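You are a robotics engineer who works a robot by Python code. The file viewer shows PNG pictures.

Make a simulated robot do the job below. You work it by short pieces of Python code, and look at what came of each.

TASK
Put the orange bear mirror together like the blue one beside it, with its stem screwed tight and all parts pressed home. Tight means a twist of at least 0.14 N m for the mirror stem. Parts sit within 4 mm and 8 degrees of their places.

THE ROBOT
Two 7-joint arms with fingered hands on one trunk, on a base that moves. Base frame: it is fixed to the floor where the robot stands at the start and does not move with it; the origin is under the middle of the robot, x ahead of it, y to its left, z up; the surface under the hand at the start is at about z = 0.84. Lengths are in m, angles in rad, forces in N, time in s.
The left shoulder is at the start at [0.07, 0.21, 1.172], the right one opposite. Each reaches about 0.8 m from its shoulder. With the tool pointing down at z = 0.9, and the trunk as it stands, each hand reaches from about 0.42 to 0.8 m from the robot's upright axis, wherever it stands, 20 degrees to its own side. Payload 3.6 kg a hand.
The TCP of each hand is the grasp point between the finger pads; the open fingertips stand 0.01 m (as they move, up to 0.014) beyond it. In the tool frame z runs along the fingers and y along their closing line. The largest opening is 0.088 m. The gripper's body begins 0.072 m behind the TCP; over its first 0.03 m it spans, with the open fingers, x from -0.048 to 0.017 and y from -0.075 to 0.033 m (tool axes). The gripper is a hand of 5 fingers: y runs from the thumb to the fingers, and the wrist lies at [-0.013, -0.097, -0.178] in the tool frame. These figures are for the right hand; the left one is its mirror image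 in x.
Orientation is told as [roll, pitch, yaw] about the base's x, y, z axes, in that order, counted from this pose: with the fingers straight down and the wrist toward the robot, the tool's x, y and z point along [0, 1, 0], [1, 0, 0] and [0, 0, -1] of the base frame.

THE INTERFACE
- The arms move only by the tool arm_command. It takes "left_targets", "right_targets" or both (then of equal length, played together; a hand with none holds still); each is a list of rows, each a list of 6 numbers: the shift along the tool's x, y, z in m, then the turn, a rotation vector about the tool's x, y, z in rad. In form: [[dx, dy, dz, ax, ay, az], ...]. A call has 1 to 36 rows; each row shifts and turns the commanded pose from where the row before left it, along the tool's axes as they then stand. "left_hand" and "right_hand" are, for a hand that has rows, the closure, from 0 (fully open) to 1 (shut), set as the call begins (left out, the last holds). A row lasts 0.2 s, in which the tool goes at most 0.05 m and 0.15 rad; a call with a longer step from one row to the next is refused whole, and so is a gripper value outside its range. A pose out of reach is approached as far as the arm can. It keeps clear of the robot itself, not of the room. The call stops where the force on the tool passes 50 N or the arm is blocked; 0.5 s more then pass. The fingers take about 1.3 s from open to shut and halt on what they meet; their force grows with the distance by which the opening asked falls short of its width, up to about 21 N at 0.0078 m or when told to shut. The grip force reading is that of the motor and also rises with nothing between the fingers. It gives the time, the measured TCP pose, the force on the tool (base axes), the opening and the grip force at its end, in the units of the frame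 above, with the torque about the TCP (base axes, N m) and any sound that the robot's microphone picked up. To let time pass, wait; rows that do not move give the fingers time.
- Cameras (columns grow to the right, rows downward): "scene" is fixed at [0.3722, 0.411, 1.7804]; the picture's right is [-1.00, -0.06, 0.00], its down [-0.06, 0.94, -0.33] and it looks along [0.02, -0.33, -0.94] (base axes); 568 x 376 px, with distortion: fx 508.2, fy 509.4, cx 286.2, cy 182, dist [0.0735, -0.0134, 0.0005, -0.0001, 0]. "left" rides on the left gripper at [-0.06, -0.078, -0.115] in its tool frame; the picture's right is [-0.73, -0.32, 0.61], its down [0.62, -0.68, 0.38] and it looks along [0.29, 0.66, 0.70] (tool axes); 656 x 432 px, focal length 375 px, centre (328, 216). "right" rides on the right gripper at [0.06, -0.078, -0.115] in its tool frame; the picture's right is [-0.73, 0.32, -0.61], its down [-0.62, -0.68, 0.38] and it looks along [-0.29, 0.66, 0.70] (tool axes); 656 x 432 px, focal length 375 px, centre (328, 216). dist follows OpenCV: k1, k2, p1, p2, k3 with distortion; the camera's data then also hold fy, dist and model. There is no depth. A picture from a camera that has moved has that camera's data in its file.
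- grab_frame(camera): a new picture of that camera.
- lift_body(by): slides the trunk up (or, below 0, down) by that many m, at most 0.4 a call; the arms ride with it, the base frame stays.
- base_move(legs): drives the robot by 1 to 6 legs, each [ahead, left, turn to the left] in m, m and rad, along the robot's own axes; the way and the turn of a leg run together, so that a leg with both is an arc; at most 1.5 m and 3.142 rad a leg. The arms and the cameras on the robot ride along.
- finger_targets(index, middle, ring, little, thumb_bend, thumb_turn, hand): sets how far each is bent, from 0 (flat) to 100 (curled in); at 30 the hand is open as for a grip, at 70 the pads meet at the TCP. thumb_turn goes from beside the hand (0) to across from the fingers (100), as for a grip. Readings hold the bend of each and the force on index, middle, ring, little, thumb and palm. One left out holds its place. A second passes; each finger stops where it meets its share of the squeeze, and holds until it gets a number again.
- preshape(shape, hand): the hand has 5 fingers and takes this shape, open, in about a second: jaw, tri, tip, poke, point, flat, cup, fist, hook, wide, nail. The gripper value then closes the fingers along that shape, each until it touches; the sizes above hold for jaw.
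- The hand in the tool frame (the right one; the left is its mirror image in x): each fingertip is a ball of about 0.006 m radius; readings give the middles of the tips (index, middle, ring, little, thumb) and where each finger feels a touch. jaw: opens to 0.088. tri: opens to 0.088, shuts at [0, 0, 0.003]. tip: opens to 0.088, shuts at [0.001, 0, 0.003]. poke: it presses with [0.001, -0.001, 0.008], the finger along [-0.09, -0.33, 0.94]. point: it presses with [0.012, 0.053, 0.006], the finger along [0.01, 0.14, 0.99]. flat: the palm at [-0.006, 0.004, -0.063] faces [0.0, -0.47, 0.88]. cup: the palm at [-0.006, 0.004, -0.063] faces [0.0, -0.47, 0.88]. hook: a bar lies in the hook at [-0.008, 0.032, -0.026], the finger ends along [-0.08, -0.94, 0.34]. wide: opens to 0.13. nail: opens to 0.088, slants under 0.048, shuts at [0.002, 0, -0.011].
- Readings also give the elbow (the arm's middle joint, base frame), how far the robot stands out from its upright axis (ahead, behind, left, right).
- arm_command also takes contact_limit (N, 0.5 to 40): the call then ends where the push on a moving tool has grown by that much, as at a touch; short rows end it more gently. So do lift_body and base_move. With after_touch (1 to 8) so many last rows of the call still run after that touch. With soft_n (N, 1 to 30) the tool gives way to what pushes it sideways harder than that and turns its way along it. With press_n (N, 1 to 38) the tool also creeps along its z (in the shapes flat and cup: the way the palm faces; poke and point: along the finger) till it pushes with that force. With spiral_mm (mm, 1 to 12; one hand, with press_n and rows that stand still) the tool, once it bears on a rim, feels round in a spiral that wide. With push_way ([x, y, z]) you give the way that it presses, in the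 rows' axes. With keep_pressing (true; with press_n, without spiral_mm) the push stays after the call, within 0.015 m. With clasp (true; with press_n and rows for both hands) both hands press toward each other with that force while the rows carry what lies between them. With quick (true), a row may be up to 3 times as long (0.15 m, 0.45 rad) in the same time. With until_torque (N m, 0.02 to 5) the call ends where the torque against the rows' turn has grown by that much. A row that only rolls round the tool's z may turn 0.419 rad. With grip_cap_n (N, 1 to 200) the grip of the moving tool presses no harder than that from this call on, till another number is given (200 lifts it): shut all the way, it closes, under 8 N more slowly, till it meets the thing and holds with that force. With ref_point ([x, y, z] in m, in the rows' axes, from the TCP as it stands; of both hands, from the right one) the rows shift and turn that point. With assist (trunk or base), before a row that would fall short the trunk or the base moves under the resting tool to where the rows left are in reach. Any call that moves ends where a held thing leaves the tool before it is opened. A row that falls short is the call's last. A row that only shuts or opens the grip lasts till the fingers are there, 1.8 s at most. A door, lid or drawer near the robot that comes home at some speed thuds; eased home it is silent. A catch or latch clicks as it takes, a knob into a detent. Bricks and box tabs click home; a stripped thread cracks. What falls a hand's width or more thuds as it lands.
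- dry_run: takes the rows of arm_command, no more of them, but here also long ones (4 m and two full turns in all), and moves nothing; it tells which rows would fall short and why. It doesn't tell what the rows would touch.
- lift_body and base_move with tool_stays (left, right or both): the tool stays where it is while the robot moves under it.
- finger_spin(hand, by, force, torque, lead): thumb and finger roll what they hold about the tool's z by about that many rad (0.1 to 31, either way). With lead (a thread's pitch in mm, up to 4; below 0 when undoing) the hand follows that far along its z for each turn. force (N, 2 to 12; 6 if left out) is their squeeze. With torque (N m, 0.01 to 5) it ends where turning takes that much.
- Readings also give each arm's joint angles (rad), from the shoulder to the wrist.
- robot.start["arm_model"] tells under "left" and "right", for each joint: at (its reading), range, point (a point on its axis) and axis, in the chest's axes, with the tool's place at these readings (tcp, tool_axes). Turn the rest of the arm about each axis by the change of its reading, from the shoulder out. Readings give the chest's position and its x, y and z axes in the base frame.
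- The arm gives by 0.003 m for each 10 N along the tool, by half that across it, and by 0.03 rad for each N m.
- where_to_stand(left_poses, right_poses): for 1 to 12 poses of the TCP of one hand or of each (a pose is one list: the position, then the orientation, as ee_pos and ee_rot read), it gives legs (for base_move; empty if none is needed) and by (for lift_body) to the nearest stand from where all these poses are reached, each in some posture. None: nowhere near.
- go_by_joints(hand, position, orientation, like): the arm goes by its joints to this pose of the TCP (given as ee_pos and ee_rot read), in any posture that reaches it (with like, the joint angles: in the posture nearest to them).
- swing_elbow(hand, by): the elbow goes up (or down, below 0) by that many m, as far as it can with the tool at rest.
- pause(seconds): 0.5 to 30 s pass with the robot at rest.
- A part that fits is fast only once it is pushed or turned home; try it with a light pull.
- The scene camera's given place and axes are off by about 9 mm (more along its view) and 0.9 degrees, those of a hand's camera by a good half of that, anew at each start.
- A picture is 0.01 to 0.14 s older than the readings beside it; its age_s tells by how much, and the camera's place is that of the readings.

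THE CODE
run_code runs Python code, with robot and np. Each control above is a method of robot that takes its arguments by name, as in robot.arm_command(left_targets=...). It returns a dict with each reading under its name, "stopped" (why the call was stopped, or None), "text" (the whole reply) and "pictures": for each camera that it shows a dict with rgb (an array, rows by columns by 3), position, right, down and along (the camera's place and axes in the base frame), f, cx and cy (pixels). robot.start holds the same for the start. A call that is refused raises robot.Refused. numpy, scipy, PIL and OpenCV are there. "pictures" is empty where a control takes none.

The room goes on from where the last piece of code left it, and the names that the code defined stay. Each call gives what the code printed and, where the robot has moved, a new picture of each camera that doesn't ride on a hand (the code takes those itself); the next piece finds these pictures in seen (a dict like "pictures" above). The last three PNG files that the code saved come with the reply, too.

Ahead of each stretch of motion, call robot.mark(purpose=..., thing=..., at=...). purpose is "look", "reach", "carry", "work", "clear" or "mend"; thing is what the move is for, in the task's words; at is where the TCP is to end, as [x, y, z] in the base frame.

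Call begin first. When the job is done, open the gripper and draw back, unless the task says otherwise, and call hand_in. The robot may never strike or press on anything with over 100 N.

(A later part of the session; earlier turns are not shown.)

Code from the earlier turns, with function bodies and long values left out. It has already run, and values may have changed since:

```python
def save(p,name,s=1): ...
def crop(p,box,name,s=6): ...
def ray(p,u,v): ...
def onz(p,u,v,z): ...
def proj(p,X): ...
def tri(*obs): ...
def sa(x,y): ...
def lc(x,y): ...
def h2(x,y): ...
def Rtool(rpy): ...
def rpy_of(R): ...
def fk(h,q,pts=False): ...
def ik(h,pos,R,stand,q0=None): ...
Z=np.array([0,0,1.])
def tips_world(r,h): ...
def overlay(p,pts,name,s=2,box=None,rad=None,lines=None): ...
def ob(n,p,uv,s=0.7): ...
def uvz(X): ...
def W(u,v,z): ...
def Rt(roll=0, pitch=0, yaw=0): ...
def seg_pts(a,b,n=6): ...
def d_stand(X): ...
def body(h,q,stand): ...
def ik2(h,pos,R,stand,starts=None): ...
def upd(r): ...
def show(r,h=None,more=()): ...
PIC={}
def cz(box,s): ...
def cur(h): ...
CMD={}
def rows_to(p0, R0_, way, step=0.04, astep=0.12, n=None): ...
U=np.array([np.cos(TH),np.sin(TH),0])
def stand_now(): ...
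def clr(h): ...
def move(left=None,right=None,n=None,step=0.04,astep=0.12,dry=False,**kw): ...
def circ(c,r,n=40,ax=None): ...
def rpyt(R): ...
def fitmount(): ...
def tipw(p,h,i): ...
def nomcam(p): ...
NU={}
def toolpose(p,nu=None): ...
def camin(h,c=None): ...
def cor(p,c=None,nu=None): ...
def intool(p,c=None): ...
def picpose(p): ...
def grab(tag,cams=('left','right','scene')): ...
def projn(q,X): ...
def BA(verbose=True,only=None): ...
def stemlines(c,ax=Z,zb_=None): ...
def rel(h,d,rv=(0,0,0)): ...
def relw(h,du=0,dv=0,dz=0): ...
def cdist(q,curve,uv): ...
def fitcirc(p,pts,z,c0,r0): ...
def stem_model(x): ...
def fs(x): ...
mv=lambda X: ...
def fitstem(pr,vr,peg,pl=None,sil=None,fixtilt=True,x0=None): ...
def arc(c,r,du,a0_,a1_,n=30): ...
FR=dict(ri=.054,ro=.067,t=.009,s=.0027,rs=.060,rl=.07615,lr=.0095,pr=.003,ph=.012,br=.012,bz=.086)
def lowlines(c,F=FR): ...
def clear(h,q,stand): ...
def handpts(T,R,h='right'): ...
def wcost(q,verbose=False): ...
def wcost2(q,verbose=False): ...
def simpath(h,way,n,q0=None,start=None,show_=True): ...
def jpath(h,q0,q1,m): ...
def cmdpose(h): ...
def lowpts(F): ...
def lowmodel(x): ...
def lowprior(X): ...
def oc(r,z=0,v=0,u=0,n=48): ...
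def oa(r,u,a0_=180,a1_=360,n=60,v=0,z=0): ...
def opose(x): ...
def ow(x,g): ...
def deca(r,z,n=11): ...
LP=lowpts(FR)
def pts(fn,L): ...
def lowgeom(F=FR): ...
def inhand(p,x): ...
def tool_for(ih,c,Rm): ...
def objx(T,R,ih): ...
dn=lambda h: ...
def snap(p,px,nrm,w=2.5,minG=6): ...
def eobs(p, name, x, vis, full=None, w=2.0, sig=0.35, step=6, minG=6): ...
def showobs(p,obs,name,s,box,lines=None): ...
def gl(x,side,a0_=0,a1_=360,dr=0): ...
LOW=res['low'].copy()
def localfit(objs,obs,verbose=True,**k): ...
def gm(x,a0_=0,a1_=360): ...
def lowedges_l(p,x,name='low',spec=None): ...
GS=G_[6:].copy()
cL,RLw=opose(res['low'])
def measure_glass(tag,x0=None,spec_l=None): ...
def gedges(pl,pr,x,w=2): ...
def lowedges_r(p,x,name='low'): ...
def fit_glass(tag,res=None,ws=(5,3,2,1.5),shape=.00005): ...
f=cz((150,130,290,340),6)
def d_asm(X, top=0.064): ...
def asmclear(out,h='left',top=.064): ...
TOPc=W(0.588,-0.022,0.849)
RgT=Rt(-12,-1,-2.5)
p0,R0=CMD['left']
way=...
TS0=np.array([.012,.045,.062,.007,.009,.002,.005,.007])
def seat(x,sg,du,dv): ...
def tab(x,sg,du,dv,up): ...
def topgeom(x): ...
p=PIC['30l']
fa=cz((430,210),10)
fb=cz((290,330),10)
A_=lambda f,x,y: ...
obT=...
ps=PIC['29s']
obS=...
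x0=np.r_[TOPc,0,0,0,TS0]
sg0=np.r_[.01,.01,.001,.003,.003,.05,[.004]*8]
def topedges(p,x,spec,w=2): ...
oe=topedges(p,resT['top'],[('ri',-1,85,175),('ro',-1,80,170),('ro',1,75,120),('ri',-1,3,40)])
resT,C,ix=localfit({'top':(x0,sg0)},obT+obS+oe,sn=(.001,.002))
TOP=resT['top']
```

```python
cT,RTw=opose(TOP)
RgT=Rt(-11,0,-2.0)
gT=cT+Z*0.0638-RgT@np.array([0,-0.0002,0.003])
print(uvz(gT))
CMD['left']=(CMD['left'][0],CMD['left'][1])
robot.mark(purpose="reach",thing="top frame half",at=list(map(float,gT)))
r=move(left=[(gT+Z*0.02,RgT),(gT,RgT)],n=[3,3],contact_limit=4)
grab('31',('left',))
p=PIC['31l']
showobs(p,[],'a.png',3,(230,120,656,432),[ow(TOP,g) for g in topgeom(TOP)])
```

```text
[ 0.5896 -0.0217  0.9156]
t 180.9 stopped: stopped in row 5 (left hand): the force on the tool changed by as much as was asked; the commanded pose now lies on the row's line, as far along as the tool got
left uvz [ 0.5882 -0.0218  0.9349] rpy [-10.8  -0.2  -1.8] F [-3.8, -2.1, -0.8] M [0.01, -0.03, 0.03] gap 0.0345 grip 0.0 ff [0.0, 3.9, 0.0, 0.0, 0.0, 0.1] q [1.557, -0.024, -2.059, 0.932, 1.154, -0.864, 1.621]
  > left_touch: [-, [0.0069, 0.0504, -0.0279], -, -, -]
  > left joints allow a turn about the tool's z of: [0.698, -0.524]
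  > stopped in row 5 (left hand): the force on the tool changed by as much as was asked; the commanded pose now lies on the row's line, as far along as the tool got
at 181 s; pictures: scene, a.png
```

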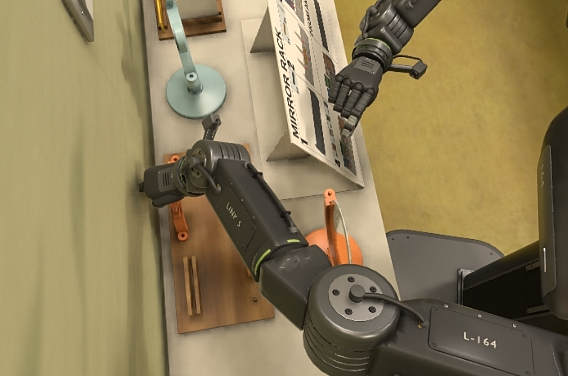

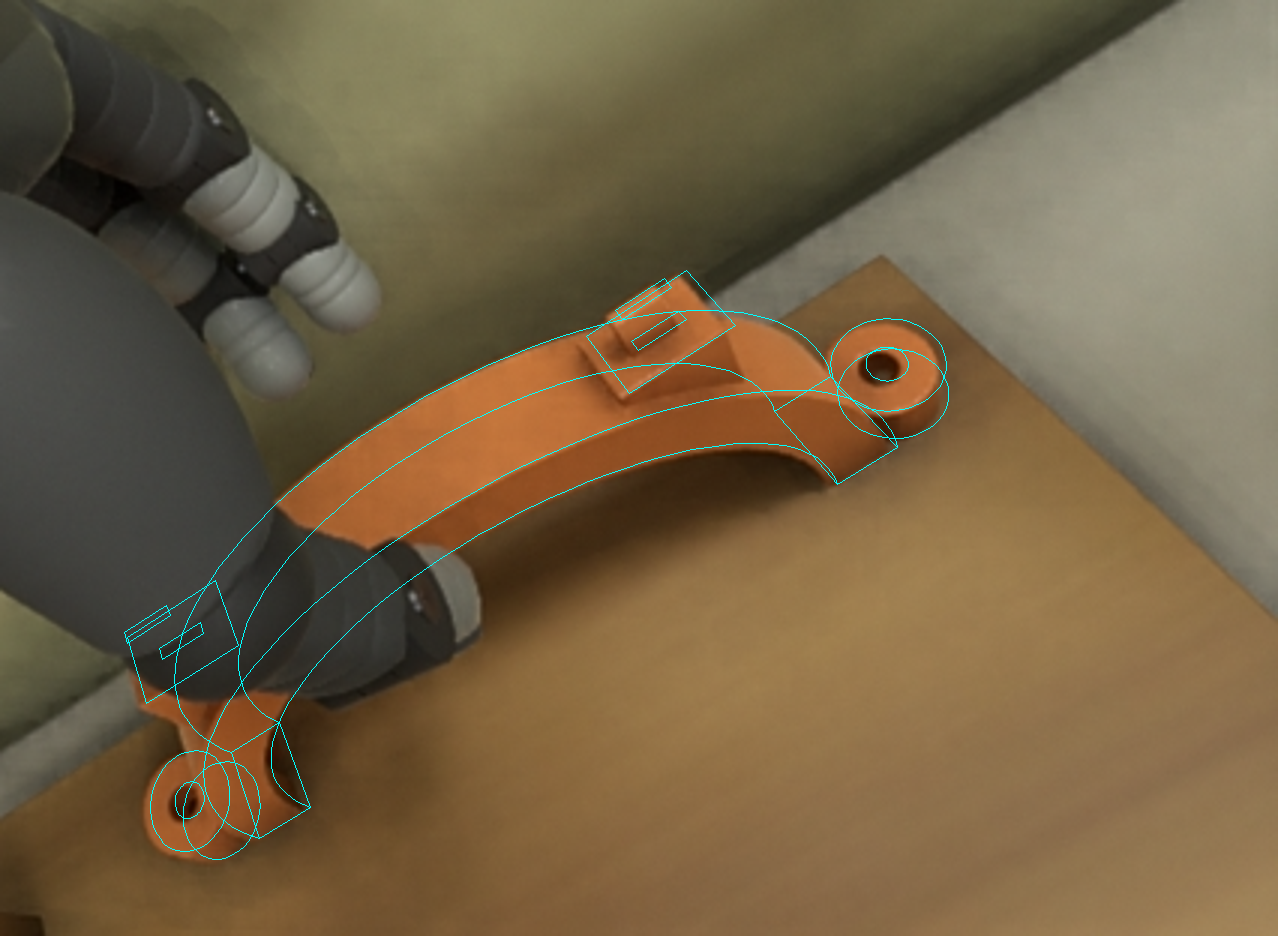

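```python
TSH=TOP[6:].copy()
def toplug(p,x,w=2):
    o=[]
    for sg in(1,-1): o+=eobs(p,'top',x,oc(.0033,x[6],sg*FR['rl']),oc(.0033,x[6],sg*FR['rl']),w=w,step=3)
    return o
p=PIC['31l'];x=TOP.copy()
NU['31l']=np.zeros(6)
for w in(4,2.5,1.5):
    oe=topedges(p,x,[('ri',-1,100,175),('ro',-1,100,170),('ro',1,78,115),('ri',-1,3,35)],w)+eobs(p,'top',x,oc(FR['lr'],x[6],-FR['rl'])[22:49],oc(FR['lr'],x[6],-FR['rl']),w=w,step=3)+eobs(p,'top',x,oc(FR['lr'],x[6],FR['rl'])[2:22],oc(FR['lr'],x[6],FR['rl']),w=w,step=3)
    rr,C,ix=localfit({'top':(TOP,np.r_[[.005]*3,[.002]*3,[1e-5]*8])},oe,sn=(1e-5,.003),verbose=w<2);x=rr['top']
showobs(p,oe,'a.png',4,(260,180,580,420),[ow(x,g) for g in topgeom(x)])
T31,R31=toolpose(p);print(uvz(T31),rpyt(R31),'cmd',uvz(CMD['left'][0]))
print('wall rel part',(T31+R31@[0.0069,0.0504,-0.0279]-x[:3])@U)
for roll,pit in[(-11,-6),(-16,-6),(-20,-6)]:
    Rg=Rt(roll,pit,-2);g=cT+Z*0.0638-Rg@np.array([0,0,0.003])
    print(roll,pit,'knuckle',(g+Rg@[0.0069,0.0494,-0.0279]-cT)@U)
    simpath('left',[(g+Z*.017,Rg),(g,Rg)],[1,1])
```

```text
cost 5.6
31l:0.2 31l:0.2 31l:0.4 31l:0.3 31l:0.2 31l:0.1
top [ 0.5895 -0.0208  0.8487] [-0.05 -0.11 -0.04] [0.0119 0.0433 0.0638 0.0059 0.0087 0.001  0.004  0.0095] sd [0.19 0.23 0.19] [0.11 0.1  0.1 ]
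nu {'31l': [0.0, -0.0, 0.0, -0.1, 0.0, 0.0]}
[ 0.5889 -0.0208  0.9342] [-11.09  -0.24  -1.92] cmd [ 0.5882 -0.0218  0.9349]
wall rel part 0.05012889517285123
-11 -6 knuckle 0.0465104842226535
[ 0.589 -0.022  0.933] e0.0 [0.049 0.033 0.073] 0.033 [ 1.5 -0.  -2.1  1.   1.  -0.9  1.8]
[ 0.589 -0.022  0.916] e0.0 [0.05  0.035 0.08 ] 0.035 [ 1.5 -0.  -2.1  1.   0.9 -0.9  1.8]
-16 -6 knuckle 0.0467239424104014
[ 0.589 -0.021  0.932] e0.0 [0.057 0.039 0.072] 0.039 [ 1.5  0.  -2.1  1.1  0.9 -0.8  1.9]
[ 0.589 -0.021  0.916] e0.0 [0.059 0.042 0.079] 0.042 [ 1.5  0.  -2.1  1.   0.9 -0.8  1.9]
-20 -6 knuckle 0.046907808599345305
[ 0.589 -0.021  0.932] e0.0 [0.063 0.045 0.072] 0.045 [ 1.5  0.1 -2.   1.1  0.8 -0.8  1.9]
[ 0.589 -0.021  0.915] e0.0 [0.067 0.049 0.078] 0.049 [ 1.5  0.1 -2.   1.1  0.8 -0.8  1.9]
at 181 s; pictures: a.png
```

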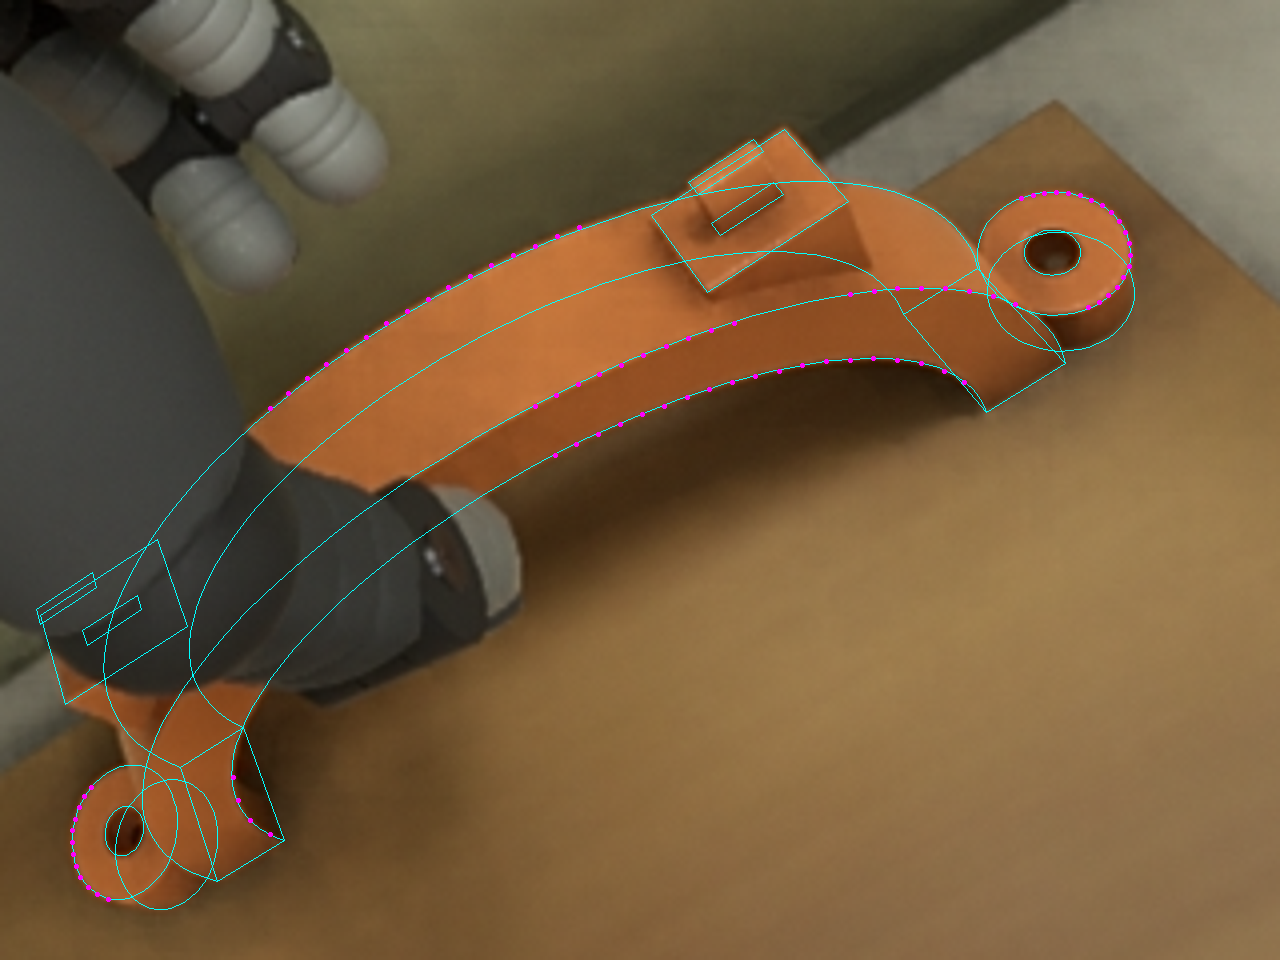

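```python
cT2=x[:3].copy(); cTm=(cT+cT2)/2
RgT=Rt(-13,-5,-2.0)
gT=cTm+Z*0.0638-RgT@np.array([0,0,0.003])+W(-0.0005,0,0)
robot.mark(purpose="reach",thing="top frame half",at=list(map(float,gT)))
r=move(left=[(gT+Z*0.013+W(-0.0005,0,0),RgT)],n=[2],left_hand=0.68)
r=move(left=[(gT,RgT)],n=[3],contact_limit=3)
grab('32',('left',))
def fit_top_l(p,x0,spec,ws=(4,2.5,1.5),sig=np.r_[[.005]*3,[.002]*3],sn=(1e-5,.003),lugs=((-1,22,49),(1,2,22))):
    x=x0.copy();NU.setdefault(p['tag'],np.zeros(6))
    for w in ws:
        oe=topedges(p,x,spec,w)+sum([eobs(p,'top',x,oc(FR['lr'],x[6],sg*FR['rl'])[a:b],oc(FR['lr'],x[6],sg*FR['rl']),w=w,step=3) for sg,a,b in lugs],[])
        rr,C,ix=localfit({'top':(np.r_[x0[:6],TSH],np.r_[sig,[1e-5]*8])},oe,sn=sn,verbose=w==ws[-1]);x=rr['top']
    showobs(p,oe,'a.png',4,(260,170,590,432),[ow(x,g) for g in topgeom(x)])
    return x,oe
p=PIC['32l']
x,oe=fit_top_l(p,TOP,[('ri',-1,110,175),('ro',-1,110,170),('ro',1,100,118),('ri',-1,3,30)])
T,R=toolpose(p);print('arc top in tool',(R.T@(x[:3]+Z*.0638-T)*1000).round(1))
```

```text
t 181.9 stopped: None
left uvz [ 0.5888 -0.0201  0.9294] rpy [-13.1  -4.9  -2.2] F [-0.4, -0.1, 0.5] M [-0.03, -0.01, 0.0] gap 0.025 grip 0.0 ff [0.0, 0.1, 0.0, 0.0, 0.0, 0.1] q [1.525, 0.012, -2.054, 1.011, 0.944, -0.843, 1.785]
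  > left joints allow a turn about the tool's z of: [0.698, -0.698]
t 183.0 stopped: None
left uvz [ 0.5904 -0.0198  0.9166] rpy [-13.1  -4.8  -2.3] F [-0.2, 0.5, 0.6] M [0.01, 0.0, 0.01] gap 0.0277 grip 0.1 ff [0.1, 0.0, 0.0, 0.0, 0.0, 0.0] q [1.496, 0.003, -2.056, 0.981, 0.929, -0.829, 1.787]
  > left joints allow a turn about the tool's z of: [0.698, -0.524]
cost 4.3
32l:0.2 32l:0.3 32l:0.3 32l:0.2 32l:0.1 32l:0.1
top [ 0.5902 -0.0212  0.8478] [-0.07 -0.1  -0.05] [0.0119 0.0433 0.0638 0.0059 0.0087 0.001  0.004  0.0095] sd [0.16 0.18 0.14] [0.1 0.1 0.1]
nu {'32l': [-0.0, -0.0, 0.0, 0.1, -0.1, 0.1]}
arc top in tool [-1.1 -1.2  3.6]
at 183 s; pictures: scene, a.png
```

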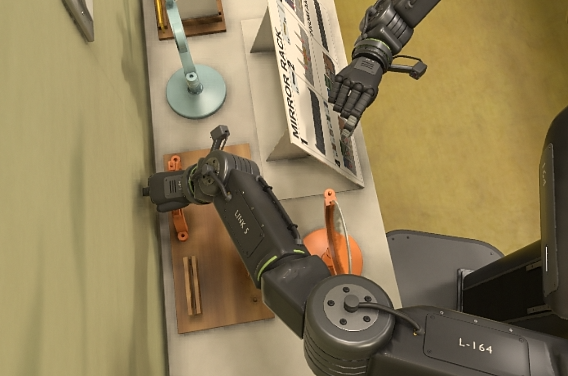

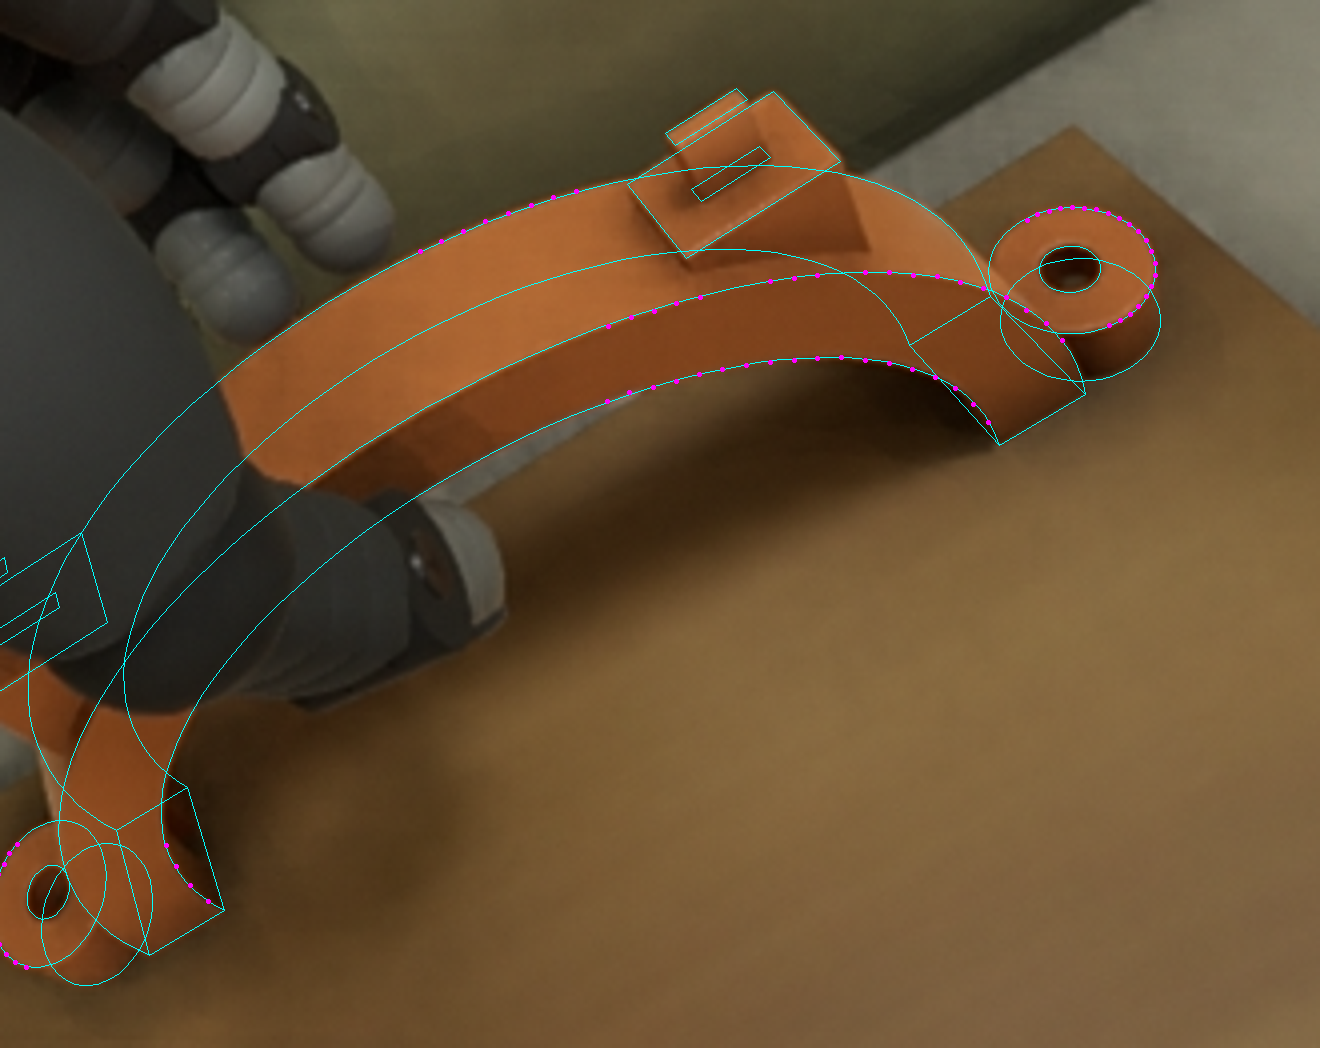

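```python
p0,R0=CMD['left'];pc=p0+R0@[0,0,.003]
R1=Rt(-13,-1,-2.0);p1=pc+W(-0.0007,-0.0003,-0.0007)-R1@[0,0,.003]
robot.mark(purpose="reach",thing="top frame half",at=list(map(float,p1)))
pm=(p0+p1)/2;Rm_=Rt(-13,-4,-2)
r=move(left=[(p1,Rm_),(p1,R1),(p1,R1)],n=[1,2,1],left_hand=1.0,grip_cap_n=14)
grab('33',('left',));p=PIC['33l']
x,oe=fit_top_l(p,TOP,[('ri',-1,110,175),('ro',-1,110,170),('ro',1,100,118),('ri',-1,3,30)],sig=np.r_[[.005]*3,[.03]*3],sn=(1e-5,1e-4))
T,R=toolpose(p);print('arc top in tool',(R.T@(ow(x,[0,0,.0638])-T)*1000).round(1))
```

```text
t 184.4 stopped: None
left uvz [ 0.5899 -0.0209  0.9154] rpy [-12.8  -0.9  -2.3] F [1.0, -0.3, -0.7] M [0.01, 0.01, 0.0] gap 0.0136 grip 14.0 ff [5.5, 4.3, 0.0, 0.1, 9.9, 0.1] q [1.482, -0.007, -2.018, 0.916, 1.044, -0.826, 1.66]
  > left_touch: [[-0.0069, 0.008, 0.003], [0.0071, 0.0064, 0.0034], -, -, [0.0002, -0.0107, 0.0026]]
  > left joints allow a turn about the tool's z of: [0.698, -0.524]
cost 4.8
33l:0.2 33l:0.2 33l:0.4 33l:0.2 33l:0.2 33l:0.1
top [ 0.5889 -0.0217  0.8502] [ 0.21 -0.09 -0.18] [0.0119 0.0433 0.0638 0.0059 0.0087 0.001  0.004  0.0095] sd [0.11 0.08 0.16] [0.18 0.14 0.1 ]
nu {'33l': [0.0, -0.0, -0.0, -0.0, -0.0, 0.0]}
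arc top in tool [-0.8 -1.4  2.4]
at 184 s; pictures: scene, a.png
```

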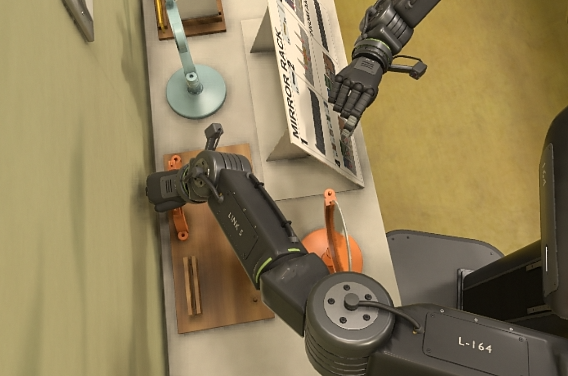

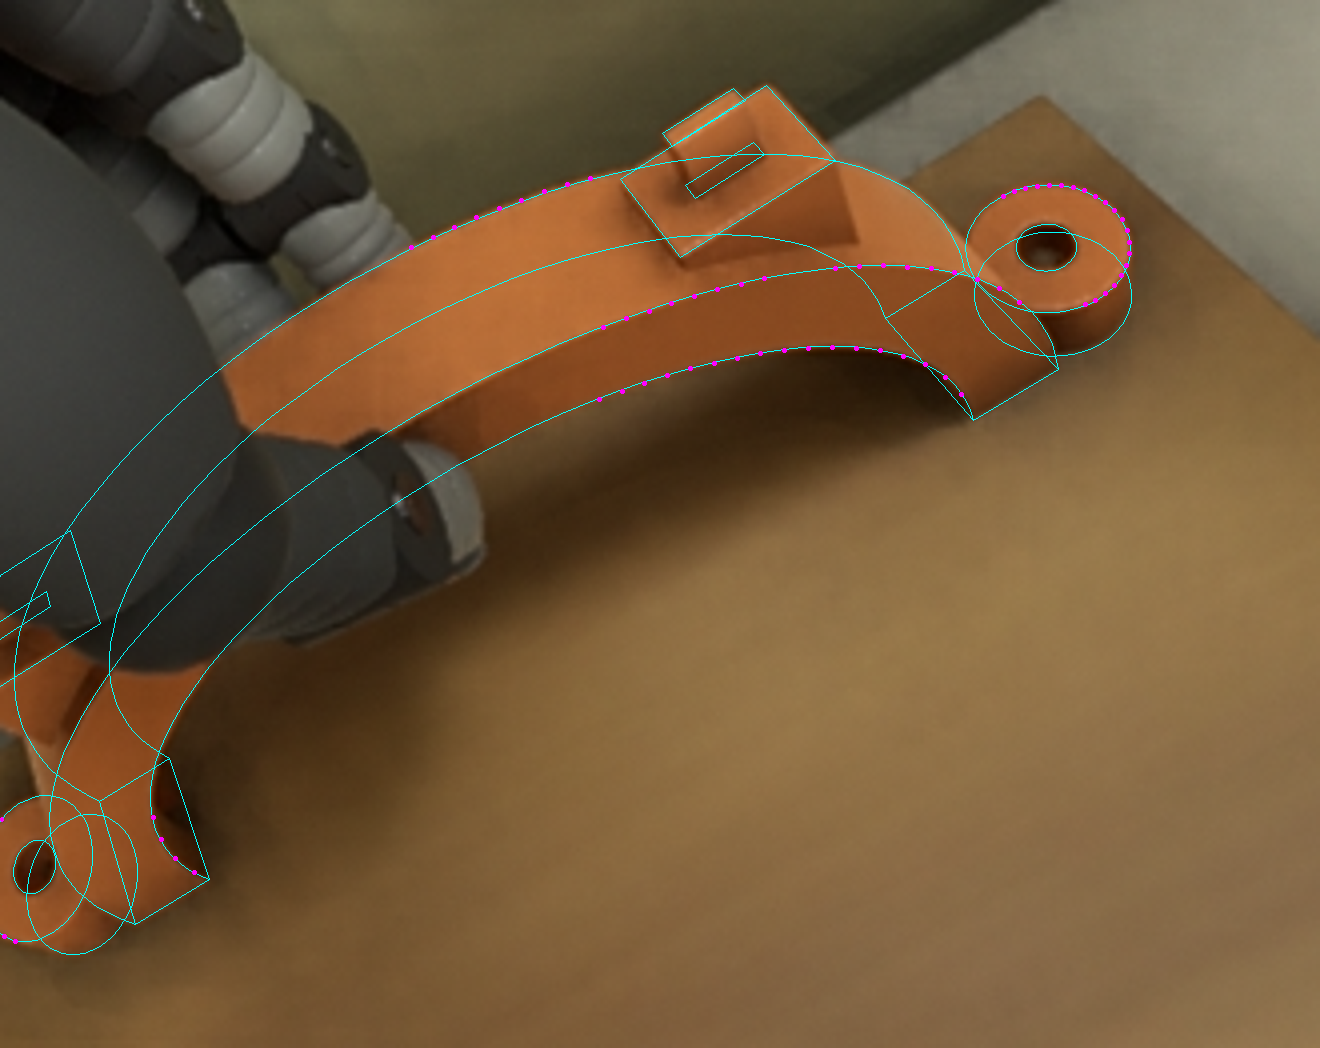

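```python
IHt=inhand(PIC['33l'],x)
robot.mark(purpose="carry",thing="top frame half",at=list(map(float,cL+Z*0.066)))
r=move(left=[relw('left',-0.0003,0,0.018)],n=[3],contact_limit=4)
grab('34',('left',));p=PIC['34l']
x,oe=fit_top_l(p,np.r_[objx(*toolpose(p),IHt),TSH],[('ri',-1,110,175),('ro',-1,110,170),('ro',1,100,118),('ri',-1,3,30)],ws=(8,4,2.5,1.5),sig=np.r_[[.005]*3,[.06]*3],sn=(1e-5,1e-4))
T,R=toolpose(p);print('arc top in tool',(R.T@(ow(x,[0,0,.0638])-T)*1000).round(1))
```

```text
t 185.6 stopped: None
left uvz [ 0.5894 -0.0208  0.9334] rpy [-12.8  -0.9  -2.3] F [0.4, 0.2, 0.2] M [0.02, -0.02, 0.0] gap 0.0128 grip 13.5 ff [6.8, 6.2, 0.0, 0.1, 13.2, 0.0] q [1.515, 0.012, -1.998, 0.962, 1.052, -0.857, 1.655]
  > left_touch: [[-0.0073, 0.0081, 0.003], [0.0074, 0.0065, 0.0032], -, -, [-0.0003, -0.0096, 0.0013]]
  > left joints allow a turn about the tool's z of: [0.698, -0.524]
cost 53.8
34l:0.6 34l:1.1 34l:0.5 34l:1.1 34l:0.8 34l:1.0
top [ 0.5869 -0.0222  0.8652] [-2.11  3.17 -0.54] [0.0119 0.0433 0.0638 0.0059 0.0087 0.001  0.004  0.0095] sd [0.15 0.09 0.23] [0.24 0.18 0.13]
nu {'34l': [0.0, -0.0, 0.0, 0.0, -0.0, 0.0]}
arc top in tool [2.8 0.2 3.5]
at 186 s; pictures: scene, a.png
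```

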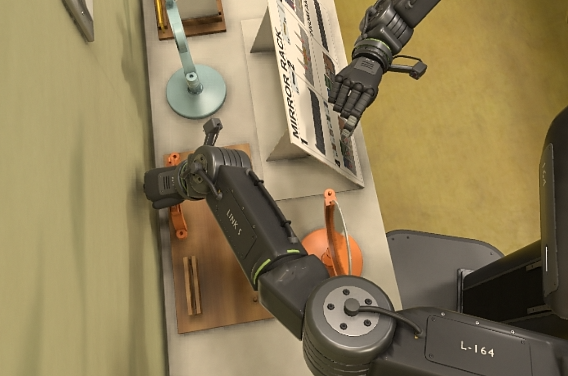

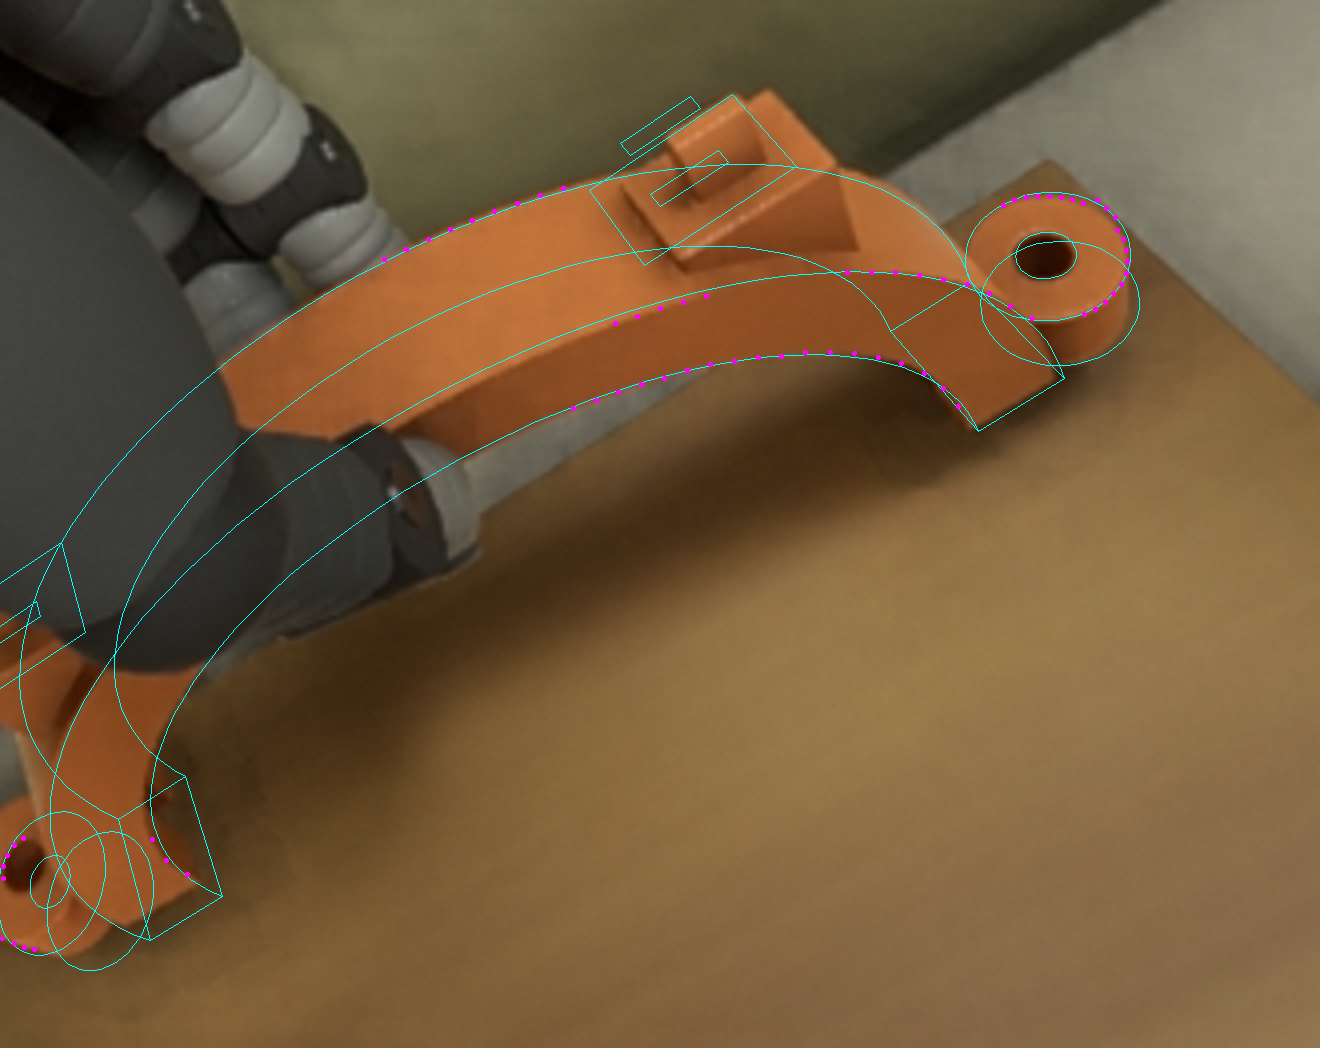

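```python
def seg(a,b,n=8,m=.1): t=np.linspace(m,1-m,n)[:,None]; return a*(1-t)+b*t
def seatedges(p,x,sg,which,w=2,name='top'):
    o=[]
    for (a,b),(c,d) in which:
        A,B=seat(x,sg,a,b),seat(x,sg,c,d);o+=eobs(p,name,x,seg(A,B),seg(A,B,m=-.3),w=w,step=3)
    return o
def holeobs(p,x,sg,name='top',w=2): 
    c=oc(.00325,x[6],sg*FR['rl']);return eobs(p,name,x,c,c,w=w,step=3)
def endedge(p,x,sg,w=2,name='top'):
    A,B=np.array([-FR['t'],sg*FR['ri'],0]),np.array([-FR['t'],sg*FR['ro'],0]);return eobs(p,name,x,seg(A,B),seg(A,B,m=-.3),w=w,step=3)
TSPL=[('ri',-1,110,175),('ro',-1,110,170),('ro',1,100,118)]
def top_l_obs(p,x,w):
    return topedges(p,x,TSPL,w)+holeobs(p,x,1,w=w)+holeobs(p,x,-1,w=w)+seatedges(p,x,-1,[((1,-1),(-1,-1)),((-1,-1),(-1,1))],w)+endedge(p,x,1,w)+endedge(p,x,-1,w)
def fit_top_l(p,x0,ws=(3,2.5,2,1.5),sig=np.r_[[.005]*3,[.06]*3],sn=(1e-5,1e-4)):
    x=x0.copy();NU.setdefault(p['tag'],np.zeros(6))
    for i,w in enumerate(ws):
        oe=top_l_obs(p,x,w)
        rr,C,ix=localfit({'top':(np.r_[x[:6],TSH],np.r_[sig,[1e-5]*8])},oe,sn=sn,verbose=i==len(ws)-1);x=rr['top']
    showobs(p,oe,'a.png',4,(240,170,590,432),[ow(x,g) for g in topgeom(x)])
    return x,oe
x,oe=fit_top_l(p,np.r_[objx(*toolpose(p),IHt),TSH])
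T,R=toolpose(p);print('arc top in tool',(R.T@(ow(x,[0,0,.0638])-T)*1000).round(1))
IHt=inhand(p,x)
tg=tool_for(IHt,cL+Z*0.036,RLw);print(uvz(tg[0]),rpyt(tg[1]))
Rp=tg[1];dz=tg[0][2]-(cL[2]+.036)
way=[(W(0.578,-0.008,0.99),Rt(-14,-1,-2)),(W(0.545,0.06,1.07),Rt(-14,-1,-2)),(W(0.48,0.128,1.122),Rp),(tg[0]+W(0.05,0,0.02),Rp),(tg[0]+W(0.012,0,0.016),Rp),tg]
out=simpath('left',way,[2,3,3,3,1,1]);print(asmclear(out))
def partclear(out,ih,P,top=.064):
    o=[]
    for p_,R_,q in out:
        X=[p_+R_@(ih[0]+ih[1]@a) for a in P]
        o.append((round(float(min(d_stand(a) for a in X)),3),round(float(min(d_asm(a,top) for a in X)),3)))
    return o
Ptop=np.r_[oa(.058,0,0,180,13),oa(.071,0,0,180,13),[[0,.085,0],[0,-.085,0]]]
print(partclear(out,IHt,Ptop))
```

```text
cost 6.8
34l:0.3 34l:0.3 34l:0.3 34l:0.2 34l:0.3 34l:0.1 34l:0.1 34l:0.2 34l:0.1
top [ 0.5883 -0.0218  0.8672] [ 1.25  0.39 -0.37] [0.0119 0.0433 0.0638 0.0059 0.0087 0.001  0.004  0.0095] sd [0.1  0.06 0.22] [0.11 0.09 0.06]
nu {'34l': [0.0, -0.0, 0.0, 0.0, -0.0, 0.0]}
arc top in tool [-1.1 -1.3  2.2]
[0.3312 0.1414 1.112 ] [-14.26  -1.25  -1.43]
[ 0.583 -0.015  0.961] e0.0 [0.068 0.05  0.075] 0.05 [ 1.6  0.1 -2.   1.1  1.  -0.9  1.7]
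[ 0.578 -0.008  0.99 ] e0.0 [0.078 0.06  0.077] 0.06 [ 1.6  0.1 -1.9  1.2  1.1 -0.9  1.7]
[0.567 0.015 1.017] e0.0 [0.095 0.077 0.081] 0.078 [ 1.7  0.2 -1.9  1.3  1.1 -1.   1.7]
[0.556 0.037 1.043] e0.0 [0.12  0.102 0.092] 0.092 [ 1.8  0.3 -1.9  1.5  1.1 -1.1  1.8]
[0.545 0.06  1.07 ] e0.0 [0.148 0.122 0.105] 0.105 [ 1.8  0.4 -1.9  1.6  1.1 -1.1  1.8]
[0.523 0.083 1.087] e0.0 [0.169 0.137 0.115] 0.114 [ 1.9  0.5 -1.9  1.8  1.1 -1.1  1.8]
[0.502 0.105 1.105] e0.0 [0.194 0.157 0.132] 0.121 [ 2.   0.6 -1.9  1.9  1.1 -1.2  1.9]
[0.48  0.128 1.122] e0.0 [0.222 0.18  0.155] 0.135 [ 2.   0.6 -1.9  2.   1.2 -1.2  1.9]
[0.447 0.132 1.125] e0.0 [0.23  0.185 0.161] 0.125 [ 2.1  0.6 -1.9  2.1  1.2 -1.2  2. ]
[0.414 0.137 1.129] e0.0 [0.242 0.193 0.173] 0.12 [ 2.1  0.6 -1.9  2.3  1.2 -1.3  2.1]
[0.381 0.141 1.132] e0.0 [0.257 0.206 0.19 ] 0.123 [ 2.2  0.6 -2.   2.4  1.2 -1.3  2.2]
[0.343 0.141 1.128] e0.0 [0.27  0.217 0.206] 0.129 [ 2.3  0.5 -2.   2.4  1.3 -1.3  2.3]
[0.331 0.141 1.112] e0.0 [0.266 0.214 0.202] 0.13 [ 2.3  0.5 -2.   2.5  1.2 -1.3  2.4]
[(np.float64(0.113), np.float64(0.094)), (np.float64(0.12), np.float64(0.111)), (np.float64(0.12), np.float64(0.125)), (np.float64(0.127), np.float64(0.138)), (np.float64(0.139), np.float64(0.152)), (np.float64(0.138), np.float64(0.155)), (np.float64(0.125), np.float64(0.164)), (np.float64(0.116), np.float64(0.178)), (np.float64(0.095), np.float64(0.178)), (np.float64(0.078), np.float64(0.182)), (np.float64(0.057), np.float64(0.189)), (np.float64(0.039), np.float64(0.195)), (np.float64(0.023), np.float64(0.184))]
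[(0.234, 0.247), (0.215, 0.237), (0.193, 0.222), (0.175, 0.211), (0.16, 0.204), (0.139, 0.183), (0.12, 0.16), (0.106, 0.14), (0.08, 0.107), (0.058, 0.075), (0.048, 0.044), (0.051, 0.014), (0.052, 0.004)]
at 186 s; pictures: a.png
```

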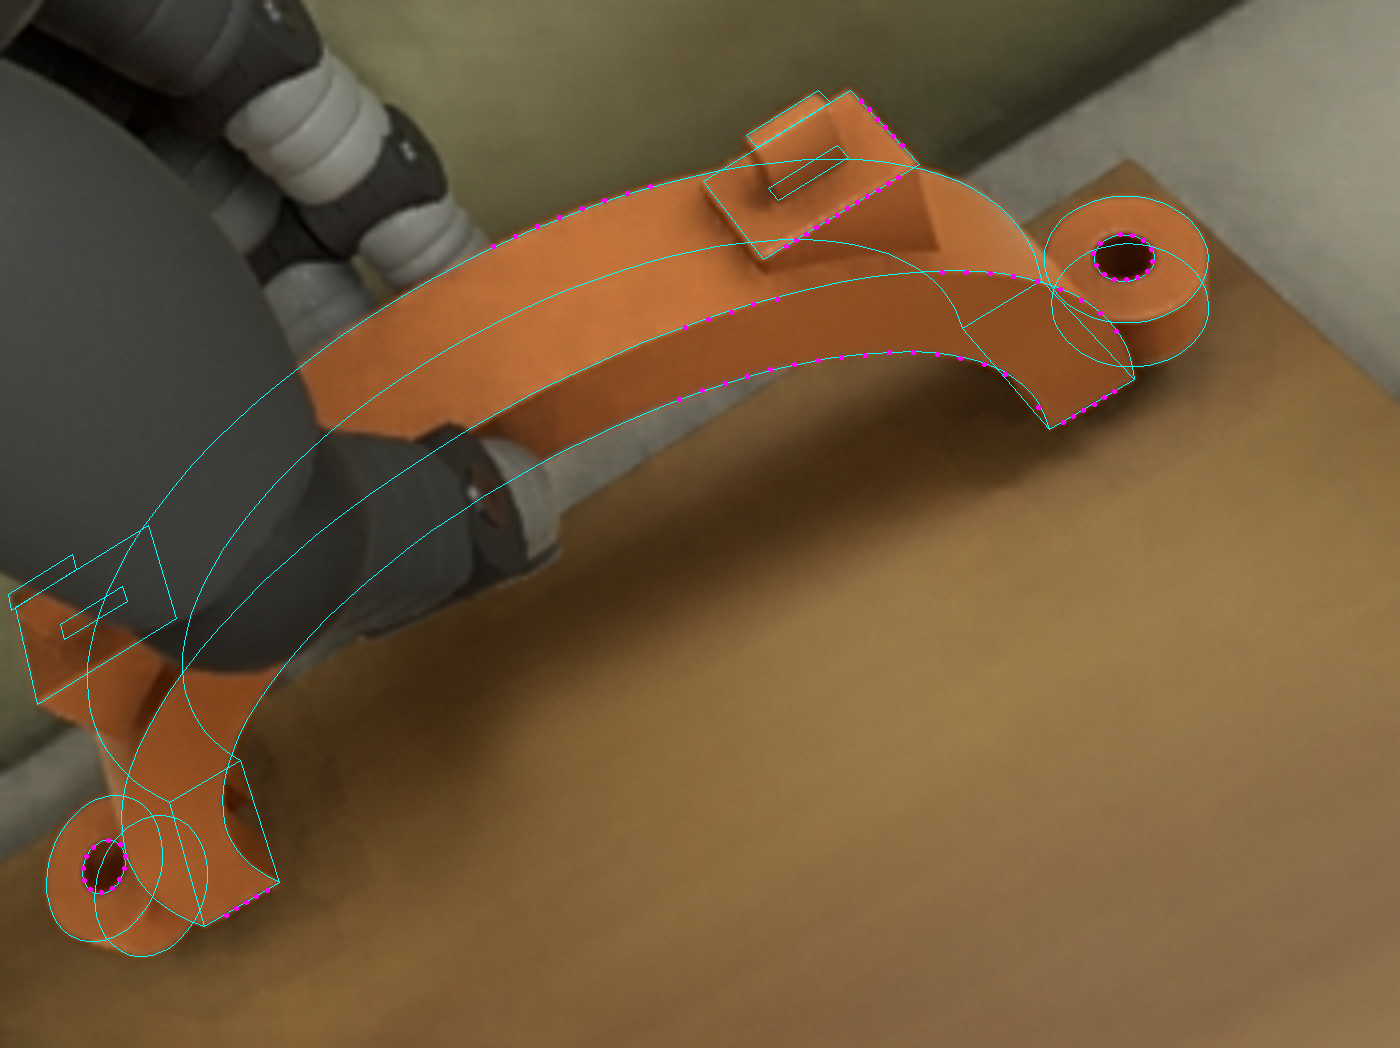

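```python
tg=tool_for(IHt,cL+Z*0.040,RLw);Rp=tg[1]
way=[(W(0.578,-0.008,0.99),Rt(-14,-1,-2)),(W(0.545,0.06,1.07),Rt(-14,-1,-2)),(W(0.48,0.128,1.124),Rp),(tg[0]+W(0.05,0,0.02),Rp),(tg[0]+W(0.012,0,0.016),Rp),tg]
r=move(left=way,n=[2,3,3,3,2,2],grip_cap_n=200)
grab('35')
p=PIC['35l'];pr=PIC['35r'];NU.setdefault('35r',NU['26r'])
x,oe=fit_top_l(p,np.r_[objx(*toolpose(p),IHt),TSH])
G=np.r_[cL+Z*(-0.0008),LOW[3:6],GS]
ln=[ow(x,g) for g in topgeom(x)]+[ow(G,gl(G,s)) for s in(1,-1)]+[ow(LOW,g) for g in lowgeom()]
showobs(p,oe,'a.png',4,(240,170,590,432),ln);showobs(pr,[],'b.png',4,(0,100,320,432),ln)
```

```text
t 189.1 stopped: None
left uvz [0.3336 0.1433 1.1162] rpy [-14.2  -1.   -1.7] F [-0.7, -0.4, 0.4] M [-0.02, -0.02, 0.03] gap 0.0082 grip 21.0 ff [9.4, 11.2, 0.0, 0.1, 20.6, 0.1] q [2.363, 0.469, -2.046, 2.477, 1.26, -1.223, 2.407]
  > left_touch: [[-0.0094, 0.0057, 0.0031], [0.0054, 0.0062, 0.0034], -, -, [-0.0005, -0.0125, 0.0032]]
  > left joints allow a turn about the tool's z of: [0.175, -1.92]
cost 68.1
35l:1.0 35l:0.9 35l:0.7 35l:1.1 35l:0.6 35l:1.0 35l:0.7 35l:0.8 35l:1.1
top [0.3312 0.1397 1.0489] [-2.88  0.64 -0.7 ] [0.0119 0.0433 0.0638 0.0059 0.0087 0.001  0.004  0.0095] sd [0.15 0.09 0.32] [0.15 0.15 0.09]
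nu {'35l': [0.0, 0.0, 0.0, 0.0, -0.0, 0.0]}
at 189 s; pictures: scene, a.png, b.png
```

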